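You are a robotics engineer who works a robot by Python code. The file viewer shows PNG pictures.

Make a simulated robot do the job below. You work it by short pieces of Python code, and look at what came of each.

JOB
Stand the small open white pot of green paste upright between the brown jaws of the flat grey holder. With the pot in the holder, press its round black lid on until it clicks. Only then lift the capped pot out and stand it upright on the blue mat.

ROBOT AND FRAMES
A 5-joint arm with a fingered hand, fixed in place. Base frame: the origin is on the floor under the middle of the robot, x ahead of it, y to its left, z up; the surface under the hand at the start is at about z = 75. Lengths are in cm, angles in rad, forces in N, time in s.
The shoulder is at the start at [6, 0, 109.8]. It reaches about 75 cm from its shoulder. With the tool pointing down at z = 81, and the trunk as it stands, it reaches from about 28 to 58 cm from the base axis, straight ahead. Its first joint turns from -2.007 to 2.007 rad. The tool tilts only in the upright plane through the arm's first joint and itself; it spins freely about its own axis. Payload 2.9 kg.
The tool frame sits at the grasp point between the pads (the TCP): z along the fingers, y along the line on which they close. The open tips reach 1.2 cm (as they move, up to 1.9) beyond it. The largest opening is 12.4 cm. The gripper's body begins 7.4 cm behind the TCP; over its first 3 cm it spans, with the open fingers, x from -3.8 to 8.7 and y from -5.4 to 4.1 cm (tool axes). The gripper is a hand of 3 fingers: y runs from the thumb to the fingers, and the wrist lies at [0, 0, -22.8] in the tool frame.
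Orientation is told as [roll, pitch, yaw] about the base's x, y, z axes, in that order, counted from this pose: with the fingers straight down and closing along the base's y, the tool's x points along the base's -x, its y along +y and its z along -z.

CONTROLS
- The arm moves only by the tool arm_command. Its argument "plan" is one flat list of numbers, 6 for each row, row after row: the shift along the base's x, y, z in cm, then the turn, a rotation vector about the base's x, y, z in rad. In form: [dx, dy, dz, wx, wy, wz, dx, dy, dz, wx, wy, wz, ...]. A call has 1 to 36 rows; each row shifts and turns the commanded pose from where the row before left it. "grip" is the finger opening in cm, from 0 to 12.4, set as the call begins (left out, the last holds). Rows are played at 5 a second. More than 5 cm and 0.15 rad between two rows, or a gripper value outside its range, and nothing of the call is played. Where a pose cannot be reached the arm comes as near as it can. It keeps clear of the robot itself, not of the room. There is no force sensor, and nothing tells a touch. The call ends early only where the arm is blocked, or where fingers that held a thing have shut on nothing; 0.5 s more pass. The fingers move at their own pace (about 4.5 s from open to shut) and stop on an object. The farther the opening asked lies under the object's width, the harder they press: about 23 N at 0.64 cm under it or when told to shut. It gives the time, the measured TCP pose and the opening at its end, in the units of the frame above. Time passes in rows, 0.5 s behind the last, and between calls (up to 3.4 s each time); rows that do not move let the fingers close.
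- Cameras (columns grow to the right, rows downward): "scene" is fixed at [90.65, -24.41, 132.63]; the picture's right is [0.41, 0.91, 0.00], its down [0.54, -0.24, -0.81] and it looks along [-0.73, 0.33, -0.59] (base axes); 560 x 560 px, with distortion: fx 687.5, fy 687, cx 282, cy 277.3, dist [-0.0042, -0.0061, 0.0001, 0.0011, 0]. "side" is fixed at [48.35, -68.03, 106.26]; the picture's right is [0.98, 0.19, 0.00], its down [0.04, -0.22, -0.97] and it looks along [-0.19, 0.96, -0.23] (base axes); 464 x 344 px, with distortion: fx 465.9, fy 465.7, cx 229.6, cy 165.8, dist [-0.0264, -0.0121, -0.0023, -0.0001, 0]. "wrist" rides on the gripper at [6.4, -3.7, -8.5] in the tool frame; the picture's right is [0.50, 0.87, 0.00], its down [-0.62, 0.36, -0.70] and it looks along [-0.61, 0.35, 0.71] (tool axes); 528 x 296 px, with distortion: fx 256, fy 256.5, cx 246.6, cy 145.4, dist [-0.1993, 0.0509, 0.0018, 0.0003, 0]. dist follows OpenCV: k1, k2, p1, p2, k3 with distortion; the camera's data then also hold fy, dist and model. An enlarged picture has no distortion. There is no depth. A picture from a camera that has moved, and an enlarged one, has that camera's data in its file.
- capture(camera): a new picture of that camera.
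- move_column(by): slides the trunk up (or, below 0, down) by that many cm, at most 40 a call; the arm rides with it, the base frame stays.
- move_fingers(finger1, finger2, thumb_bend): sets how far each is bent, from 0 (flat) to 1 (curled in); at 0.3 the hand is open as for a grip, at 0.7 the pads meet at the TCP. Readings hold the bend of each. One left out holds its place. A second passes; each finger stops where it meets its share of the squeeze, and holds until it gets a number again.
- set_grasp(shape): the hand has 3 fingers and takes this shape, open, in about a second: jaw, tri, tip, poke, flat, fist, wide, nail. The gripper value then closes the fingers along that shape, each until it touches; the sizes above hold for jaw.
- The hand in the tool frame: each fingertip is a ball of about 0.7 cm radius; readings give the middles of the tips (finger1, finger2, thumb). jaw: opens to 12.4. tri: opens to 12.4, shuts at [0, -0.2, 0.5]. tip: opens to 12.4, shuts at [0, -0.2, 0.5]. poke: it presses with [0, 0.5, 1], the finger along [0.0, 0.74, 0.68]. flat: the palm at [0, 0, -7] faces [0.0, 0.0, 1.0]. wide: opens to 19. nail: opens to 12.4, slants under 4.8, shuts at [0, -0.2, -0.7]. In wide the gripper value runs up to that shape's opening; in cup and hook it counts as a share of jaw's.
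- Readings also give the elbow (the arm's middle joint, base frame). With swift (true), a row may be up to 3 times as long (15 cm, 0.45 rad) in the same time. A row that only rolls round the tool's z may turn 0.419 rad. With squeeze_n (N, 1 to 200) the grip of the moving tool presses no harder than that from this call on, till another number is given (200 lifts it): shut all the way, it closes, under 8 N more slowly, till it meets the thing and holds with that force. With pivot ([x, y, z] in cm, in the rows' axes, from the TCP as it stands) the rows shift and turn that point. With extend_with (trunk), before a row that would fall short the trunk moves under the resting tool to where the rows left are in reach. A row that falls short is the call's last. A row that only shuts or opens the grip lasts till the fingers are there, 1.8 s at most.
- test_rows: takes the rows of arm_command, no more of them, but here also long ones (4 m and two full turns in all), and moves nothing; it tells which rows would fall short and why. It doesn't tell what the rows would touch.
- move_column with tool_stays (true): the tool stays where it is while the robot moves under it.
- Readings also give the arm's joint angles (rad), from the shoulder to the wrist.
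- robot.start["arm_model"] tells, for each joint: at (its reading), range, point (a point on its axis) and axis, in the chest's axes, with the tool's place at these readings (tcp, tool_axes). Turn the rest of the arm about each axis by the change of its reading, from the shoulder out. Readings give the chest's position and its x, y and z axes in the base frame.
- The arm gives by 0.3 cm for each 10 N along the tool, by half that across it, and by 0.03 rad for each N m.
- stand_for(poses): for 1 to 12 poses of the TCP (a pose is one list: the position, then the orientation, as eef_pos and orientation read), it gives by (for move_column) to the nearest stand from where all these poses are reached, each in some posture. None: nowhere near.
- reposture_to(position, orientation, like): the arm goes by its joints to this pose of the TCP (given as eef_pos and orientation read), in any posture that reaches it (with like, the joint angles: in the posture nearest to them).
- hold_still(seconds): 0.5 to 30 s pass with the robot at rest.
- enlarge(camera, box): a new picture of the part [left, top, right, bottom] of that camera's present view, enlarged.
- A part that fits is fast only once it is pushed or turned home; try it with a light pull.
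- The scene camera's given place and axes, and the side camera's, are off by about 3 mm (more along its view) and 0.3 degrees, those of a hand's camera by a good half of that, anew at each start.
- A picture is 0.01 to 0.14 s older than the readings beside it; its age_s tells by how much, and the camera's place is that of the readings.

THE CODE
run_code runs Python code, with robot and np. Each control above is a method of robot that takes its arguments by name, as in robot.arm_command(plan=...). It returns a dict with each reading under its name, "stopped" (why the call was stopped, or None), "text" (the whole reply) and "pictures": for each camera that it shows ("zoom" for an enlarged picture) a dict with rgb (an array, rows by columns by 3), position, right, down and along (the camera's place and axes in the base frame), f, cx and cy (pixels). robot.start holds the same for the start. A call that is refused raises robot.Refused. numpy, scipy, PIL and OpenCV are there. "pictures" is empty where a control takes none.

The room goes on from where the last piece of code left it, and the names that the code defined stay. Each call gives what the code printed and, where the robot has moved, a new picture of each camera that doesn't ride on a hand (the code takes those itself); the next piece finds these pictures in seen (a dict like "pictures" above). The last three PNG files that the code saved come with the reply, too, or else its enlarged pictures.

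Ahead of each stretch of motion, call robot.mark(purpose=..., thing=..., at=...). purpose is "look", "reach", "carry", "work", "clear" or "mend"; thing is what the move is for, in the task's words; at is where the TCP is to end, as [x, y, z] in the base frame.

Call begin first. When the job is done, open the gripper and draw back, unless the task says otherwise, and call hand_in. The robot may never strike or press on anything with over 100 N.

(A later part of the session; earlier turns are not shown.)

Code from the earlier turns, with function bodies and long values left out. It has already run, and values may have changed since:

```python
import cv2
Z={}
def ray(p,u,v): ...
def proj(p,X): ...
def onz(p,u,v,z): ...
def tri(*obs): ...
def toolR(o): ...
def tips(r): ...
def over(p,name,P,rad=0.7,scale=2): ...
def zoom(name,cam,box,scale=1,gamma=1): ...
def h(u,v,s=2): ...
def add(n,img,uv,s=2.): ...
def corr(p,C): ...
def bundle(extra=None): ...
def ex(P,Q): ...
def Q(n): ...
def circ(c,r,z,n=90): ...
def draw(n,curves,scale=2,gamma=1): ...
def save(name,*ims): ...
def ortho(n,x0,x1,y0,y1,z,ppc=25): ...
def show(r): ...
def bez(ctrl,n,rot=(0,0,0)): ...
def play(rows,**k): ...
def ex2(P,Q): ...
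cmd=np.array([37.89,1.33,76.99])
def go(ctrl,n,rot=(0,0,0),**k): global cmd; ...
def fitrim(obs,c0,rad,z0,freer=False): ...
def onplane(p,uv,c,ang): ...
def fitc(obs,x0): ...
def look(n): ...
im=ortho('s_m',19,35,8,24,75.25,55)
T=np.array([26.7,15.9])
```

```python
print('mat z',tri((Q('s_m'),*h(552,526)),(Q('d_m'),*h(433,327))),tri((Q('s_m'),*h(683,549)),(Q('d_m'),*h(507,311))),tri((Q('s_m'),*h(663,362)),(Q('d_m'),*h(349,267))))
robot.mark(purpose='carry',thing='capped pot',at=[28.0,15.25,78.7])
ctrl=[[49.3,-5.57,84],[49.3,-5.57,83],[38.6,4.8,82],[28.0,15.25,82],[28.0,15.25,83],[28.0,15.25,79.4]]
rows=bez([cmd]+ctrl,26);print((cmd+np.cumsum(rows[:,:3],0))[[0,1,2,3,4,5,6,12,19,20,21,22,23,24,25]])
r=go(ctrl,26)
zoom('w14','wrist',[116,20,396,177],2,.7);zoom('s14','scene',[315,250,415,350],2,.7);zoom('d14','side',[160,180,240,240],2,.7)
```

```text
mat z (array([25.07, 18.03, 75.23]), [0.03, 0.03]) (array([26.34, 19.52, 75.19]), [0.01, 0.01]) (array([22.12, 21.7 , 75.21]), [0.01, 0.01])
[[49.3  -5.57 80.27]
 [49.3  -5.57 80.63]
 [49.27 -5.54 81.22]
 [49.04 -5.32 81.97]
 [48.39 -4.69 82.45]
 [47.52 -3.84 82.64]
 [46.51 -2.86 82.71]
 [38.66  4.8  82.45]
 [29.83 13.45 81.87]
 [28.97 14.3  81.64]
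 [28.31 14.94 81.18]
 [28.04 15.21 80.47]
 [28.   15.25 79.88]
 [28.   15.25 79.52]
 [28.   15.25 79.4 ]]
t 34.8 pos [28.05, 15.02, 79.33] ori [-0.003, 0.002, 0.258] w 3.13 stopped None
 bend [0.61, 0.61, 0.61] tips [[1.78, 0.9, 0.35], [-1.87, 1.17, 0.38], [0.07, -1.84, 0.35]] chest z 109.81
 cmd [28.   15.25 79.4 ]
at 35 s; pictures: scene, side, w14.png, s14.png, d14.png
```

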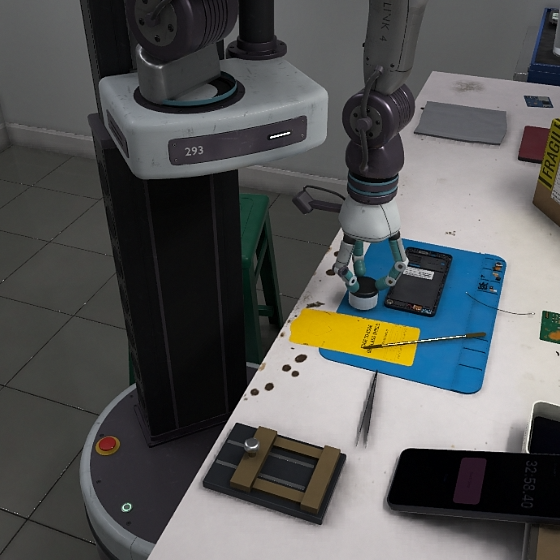

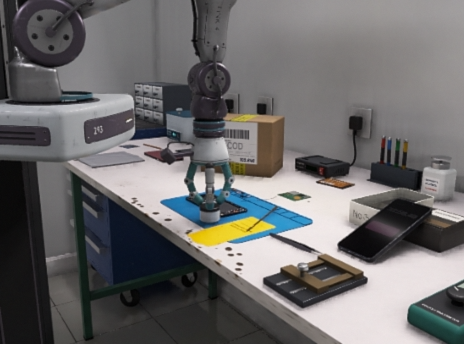

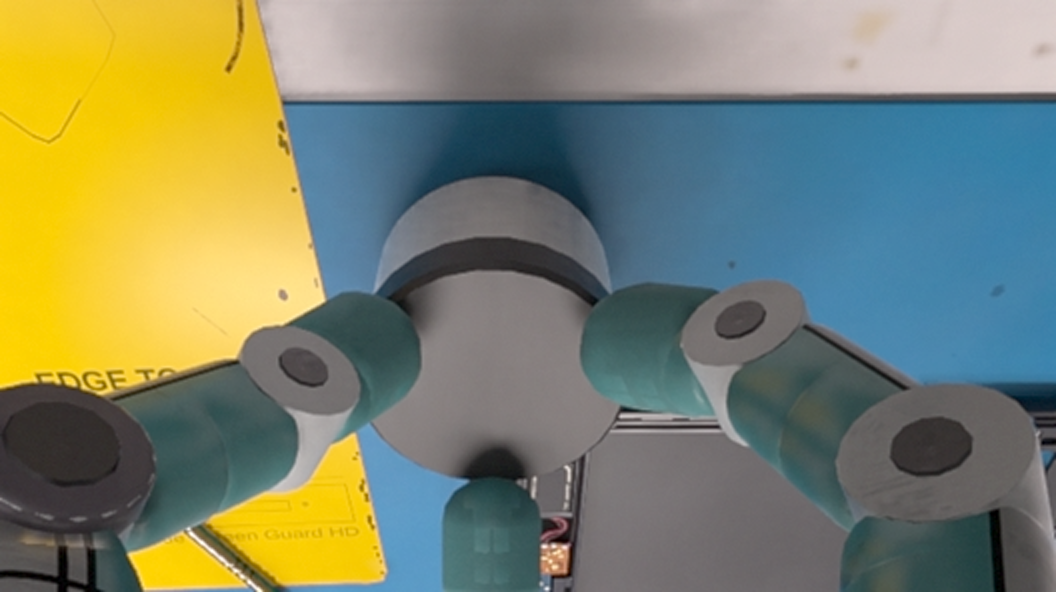

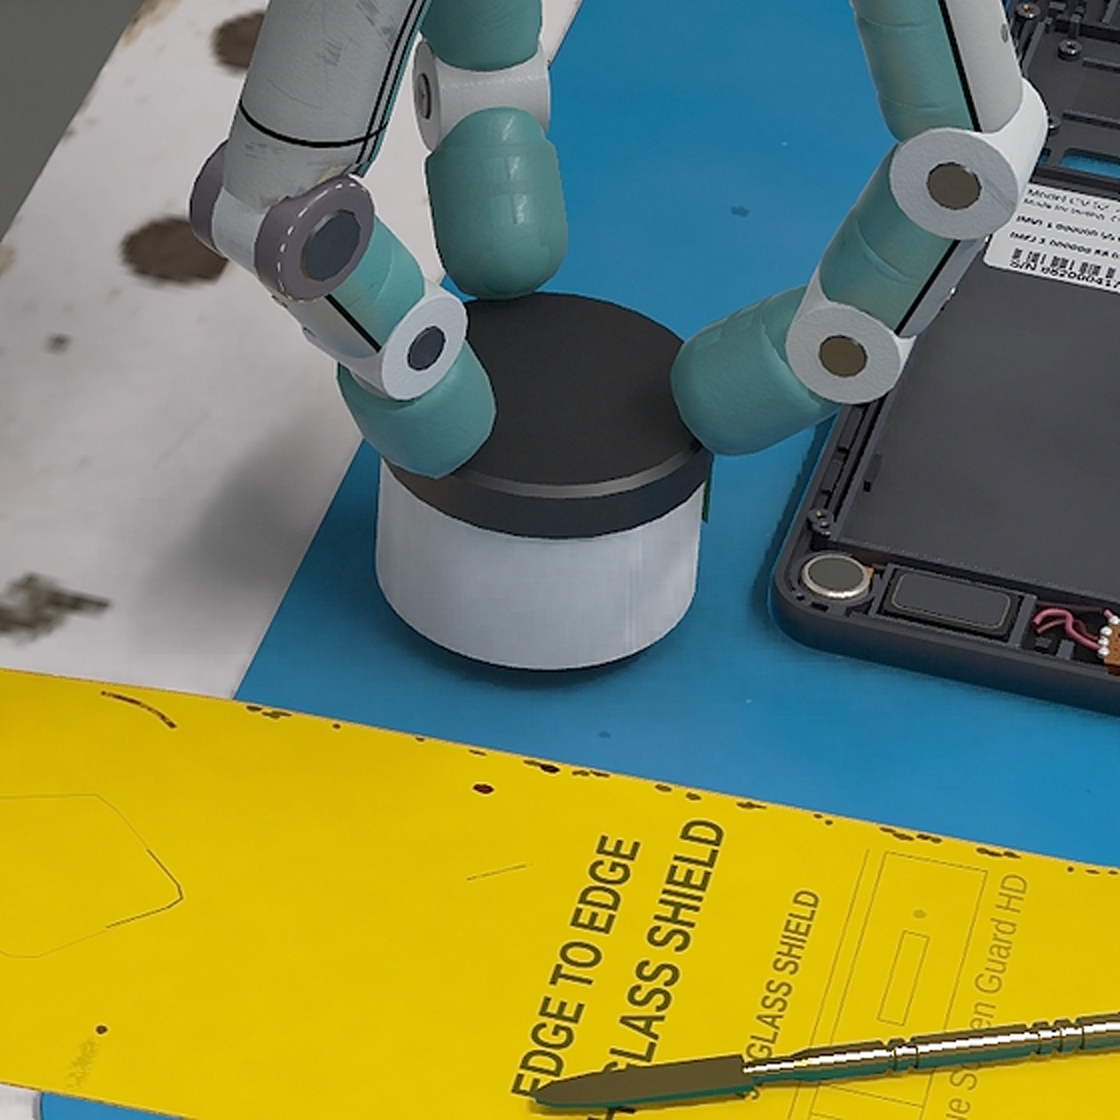

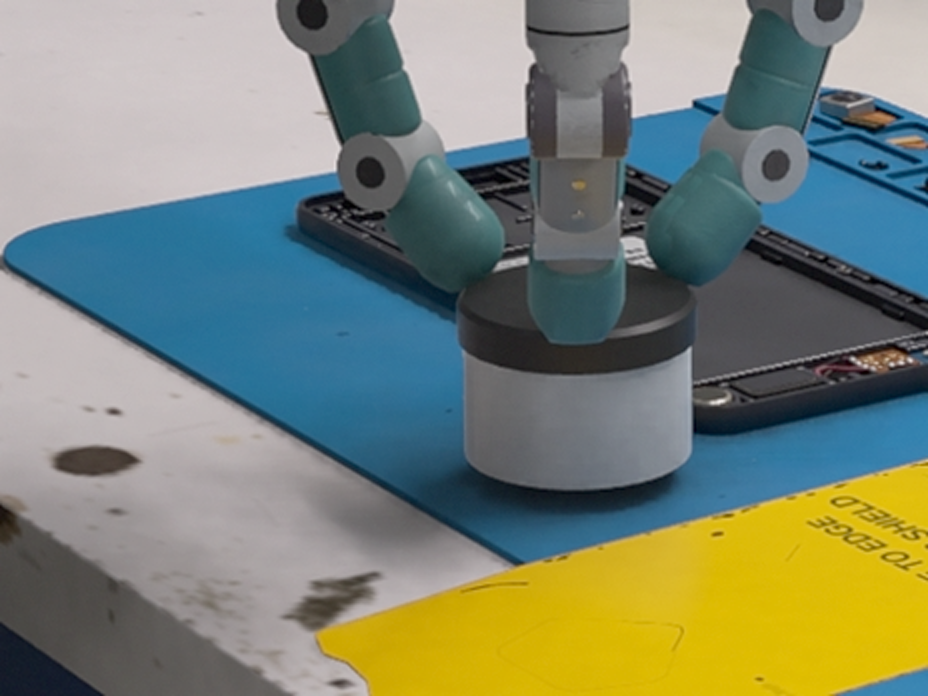

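```python
pb=fitc([('s14',[(385,600),(440,648),(540,670),(630,655),(685,613)],0),('d14',[(467,460),(510,483),(580,491),(650,481),(689,458)],0)],[28,15.2,75.7,1.9]);print(pb)
dz=float(np.clip(pb[0][2]-75.21,0.35,0.75))+0.12
robot.mark(purpose='carry',thing='capped pot',at=[28.0,15.35,79.4-dz])
r=go([[28.0,15.35,79.4-dz]],4)
zoom('s15','scene',[315,250,415,350],1,.7);zoom('d15','side',[160,180,240,240],2,.7)
```

```text
(array([28.05, 15.27, 75.66,  1.9 ]), 0.29)
t 36.0 pos [28.05, 15.28, 78.91] ori [-0.003, 0.002, 0.258] w 3.13 stopped None
 bend [0.61, 0.61, 0.61] tips [[1.78, 0.9, 0.35], [-1.87, 1.17, 0.38], [0.07, -1.84, 0.35]] chest z 109.81
 cmd [28.   15.35 78.83]
at 36 s; pictures: scene, side, s15.png, d15.png
```

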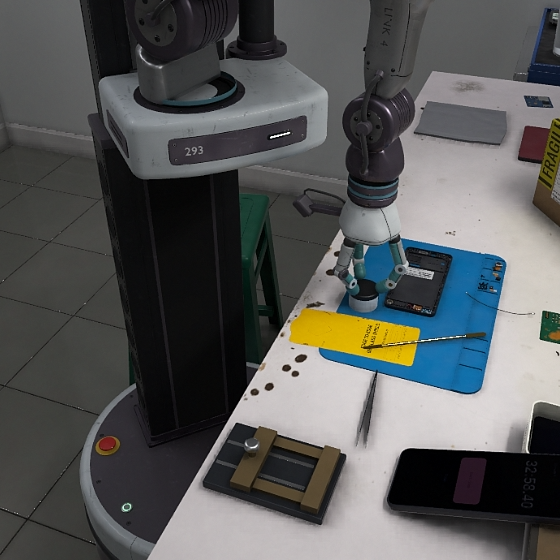

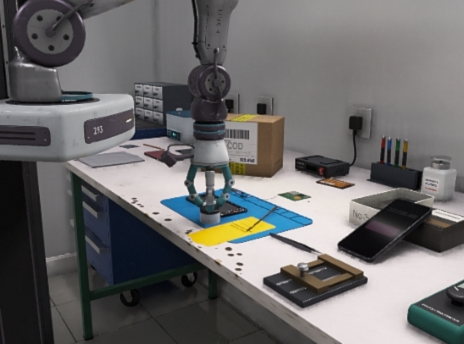

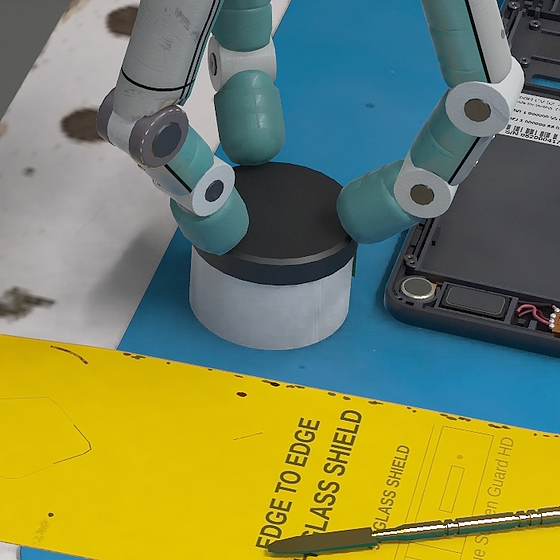

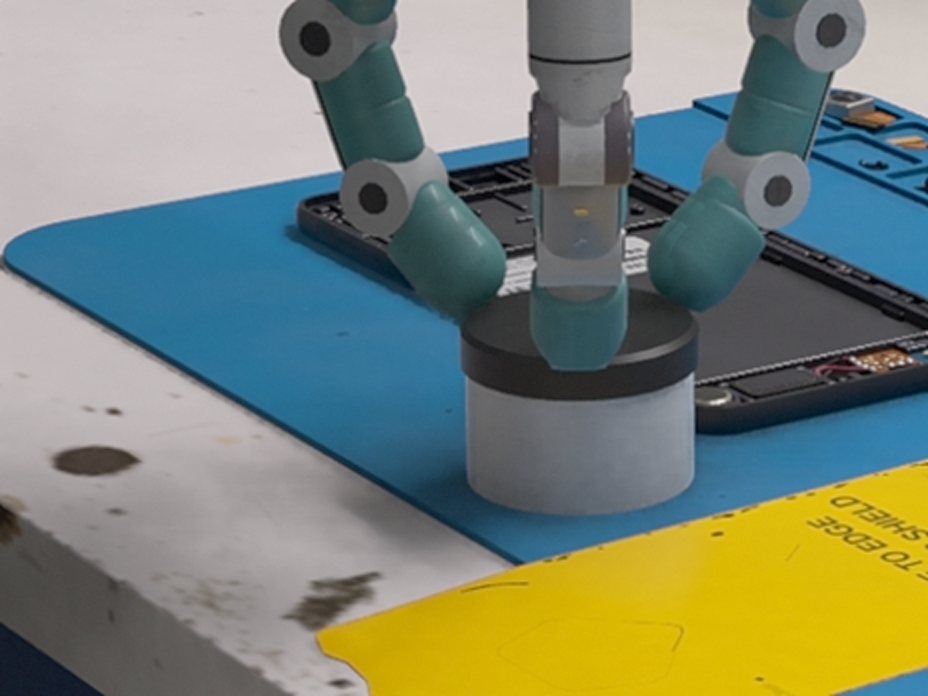

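```python
end=[30.5,17.2,92]
rows=np.vstack([np.zeros((4,6)),bez([cmd,[28,15.35,86],end],10)])
print(robot.test_rows(plan=[float(x) for x in rows.ravel()])['text'])
robot.mark(purpose='clear',thing='capped pot',at=end)
r=play(rows,grip=9.0);cmd=np.array(end)
zoom('s16','scene',[315,250,415,350],1,.7);zoom('d16','side',[170,188,250,248],2,.7)
now=robot.capture(camera='scene')['pictures']['scene']['rgb']
save('cmp',Z['s0']['rgb'],now)
```

```text
every row is in reach
fingertips at the last pose, as now bent (base frame): [[28.5, 17.6, 91.7], [32.1, 18.7, 91.7], [31.0, 15.4, 91.6]]
t 39.9 pos [30.55, 16.97, 92.06] ori [-0.003, 0.002, 0.258] w 8.75 stopped None
 bend [0.41, 0.41, 0.42] tips [[4.43, 2.56, 0.45], [-4.53, 2.67, 0.52], [-0.02, -5.19, 0.48]] chest z 109.81
at 40 s; pictures: scene, side, s16.png, d16.png, cmp.png
```

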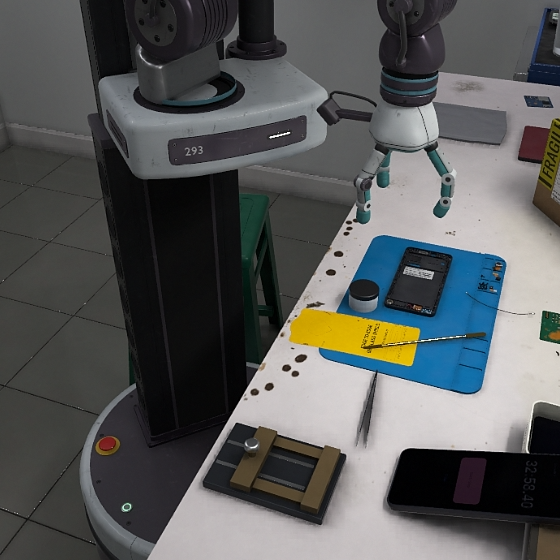

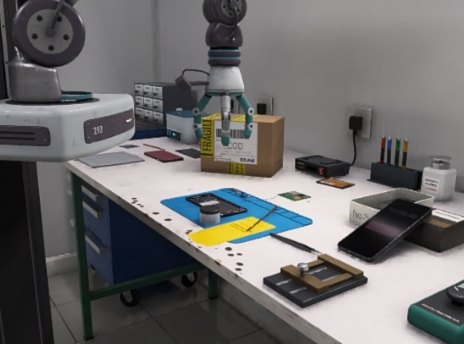

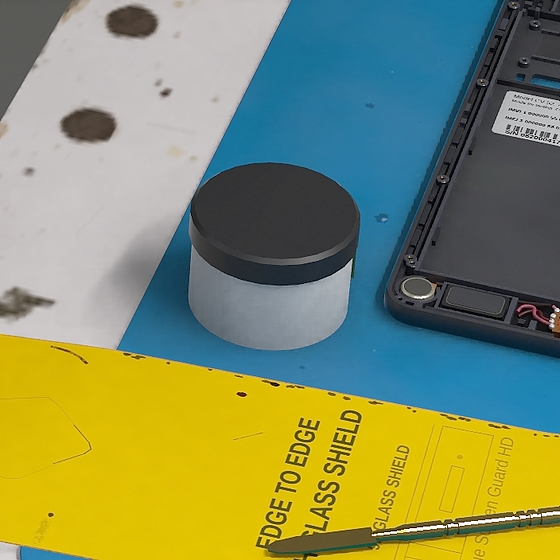

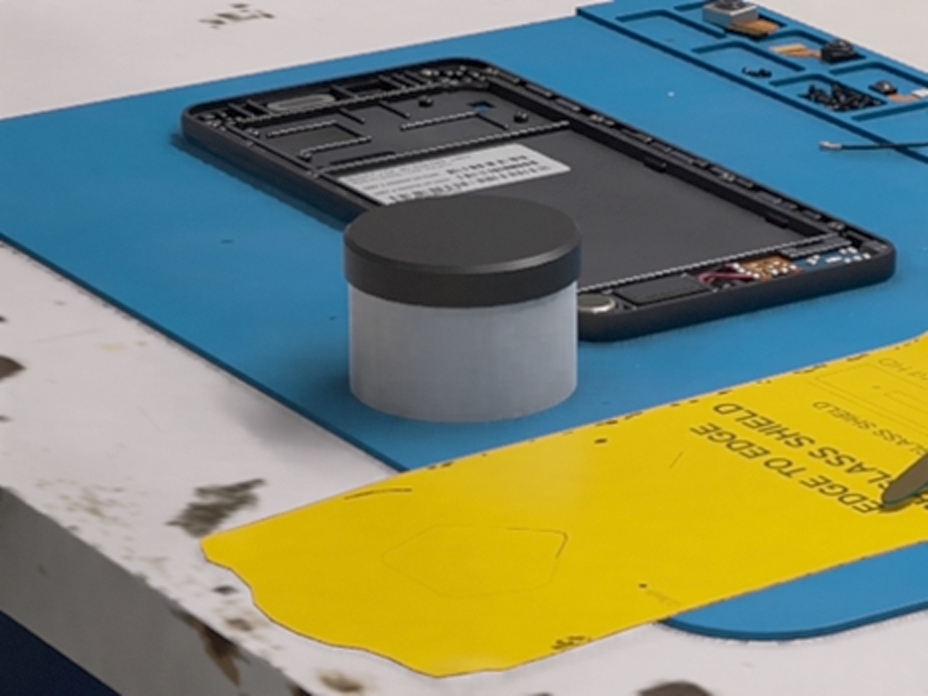

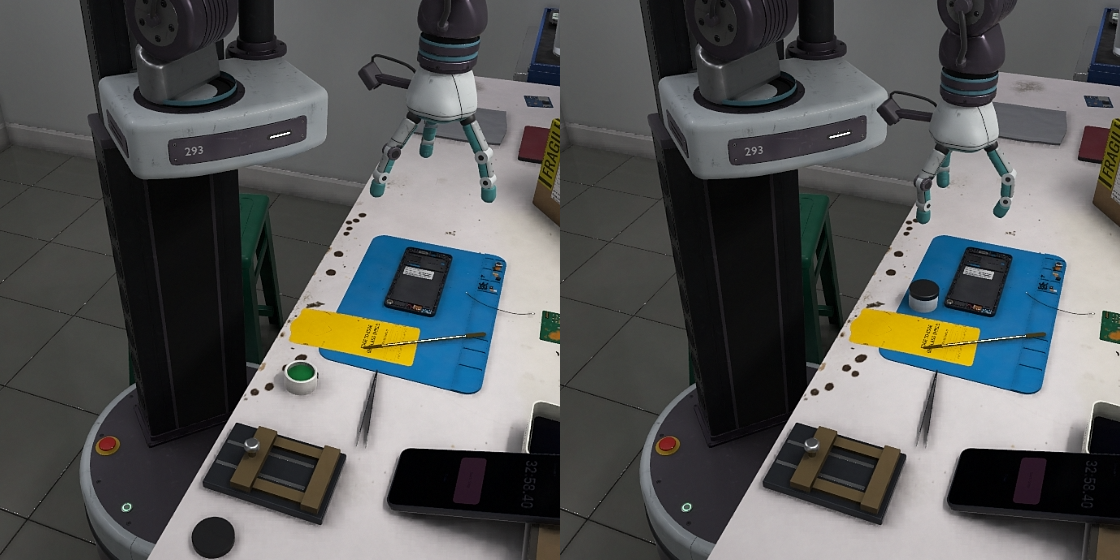

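Request:
hand_in()

```text
Handed in.
```

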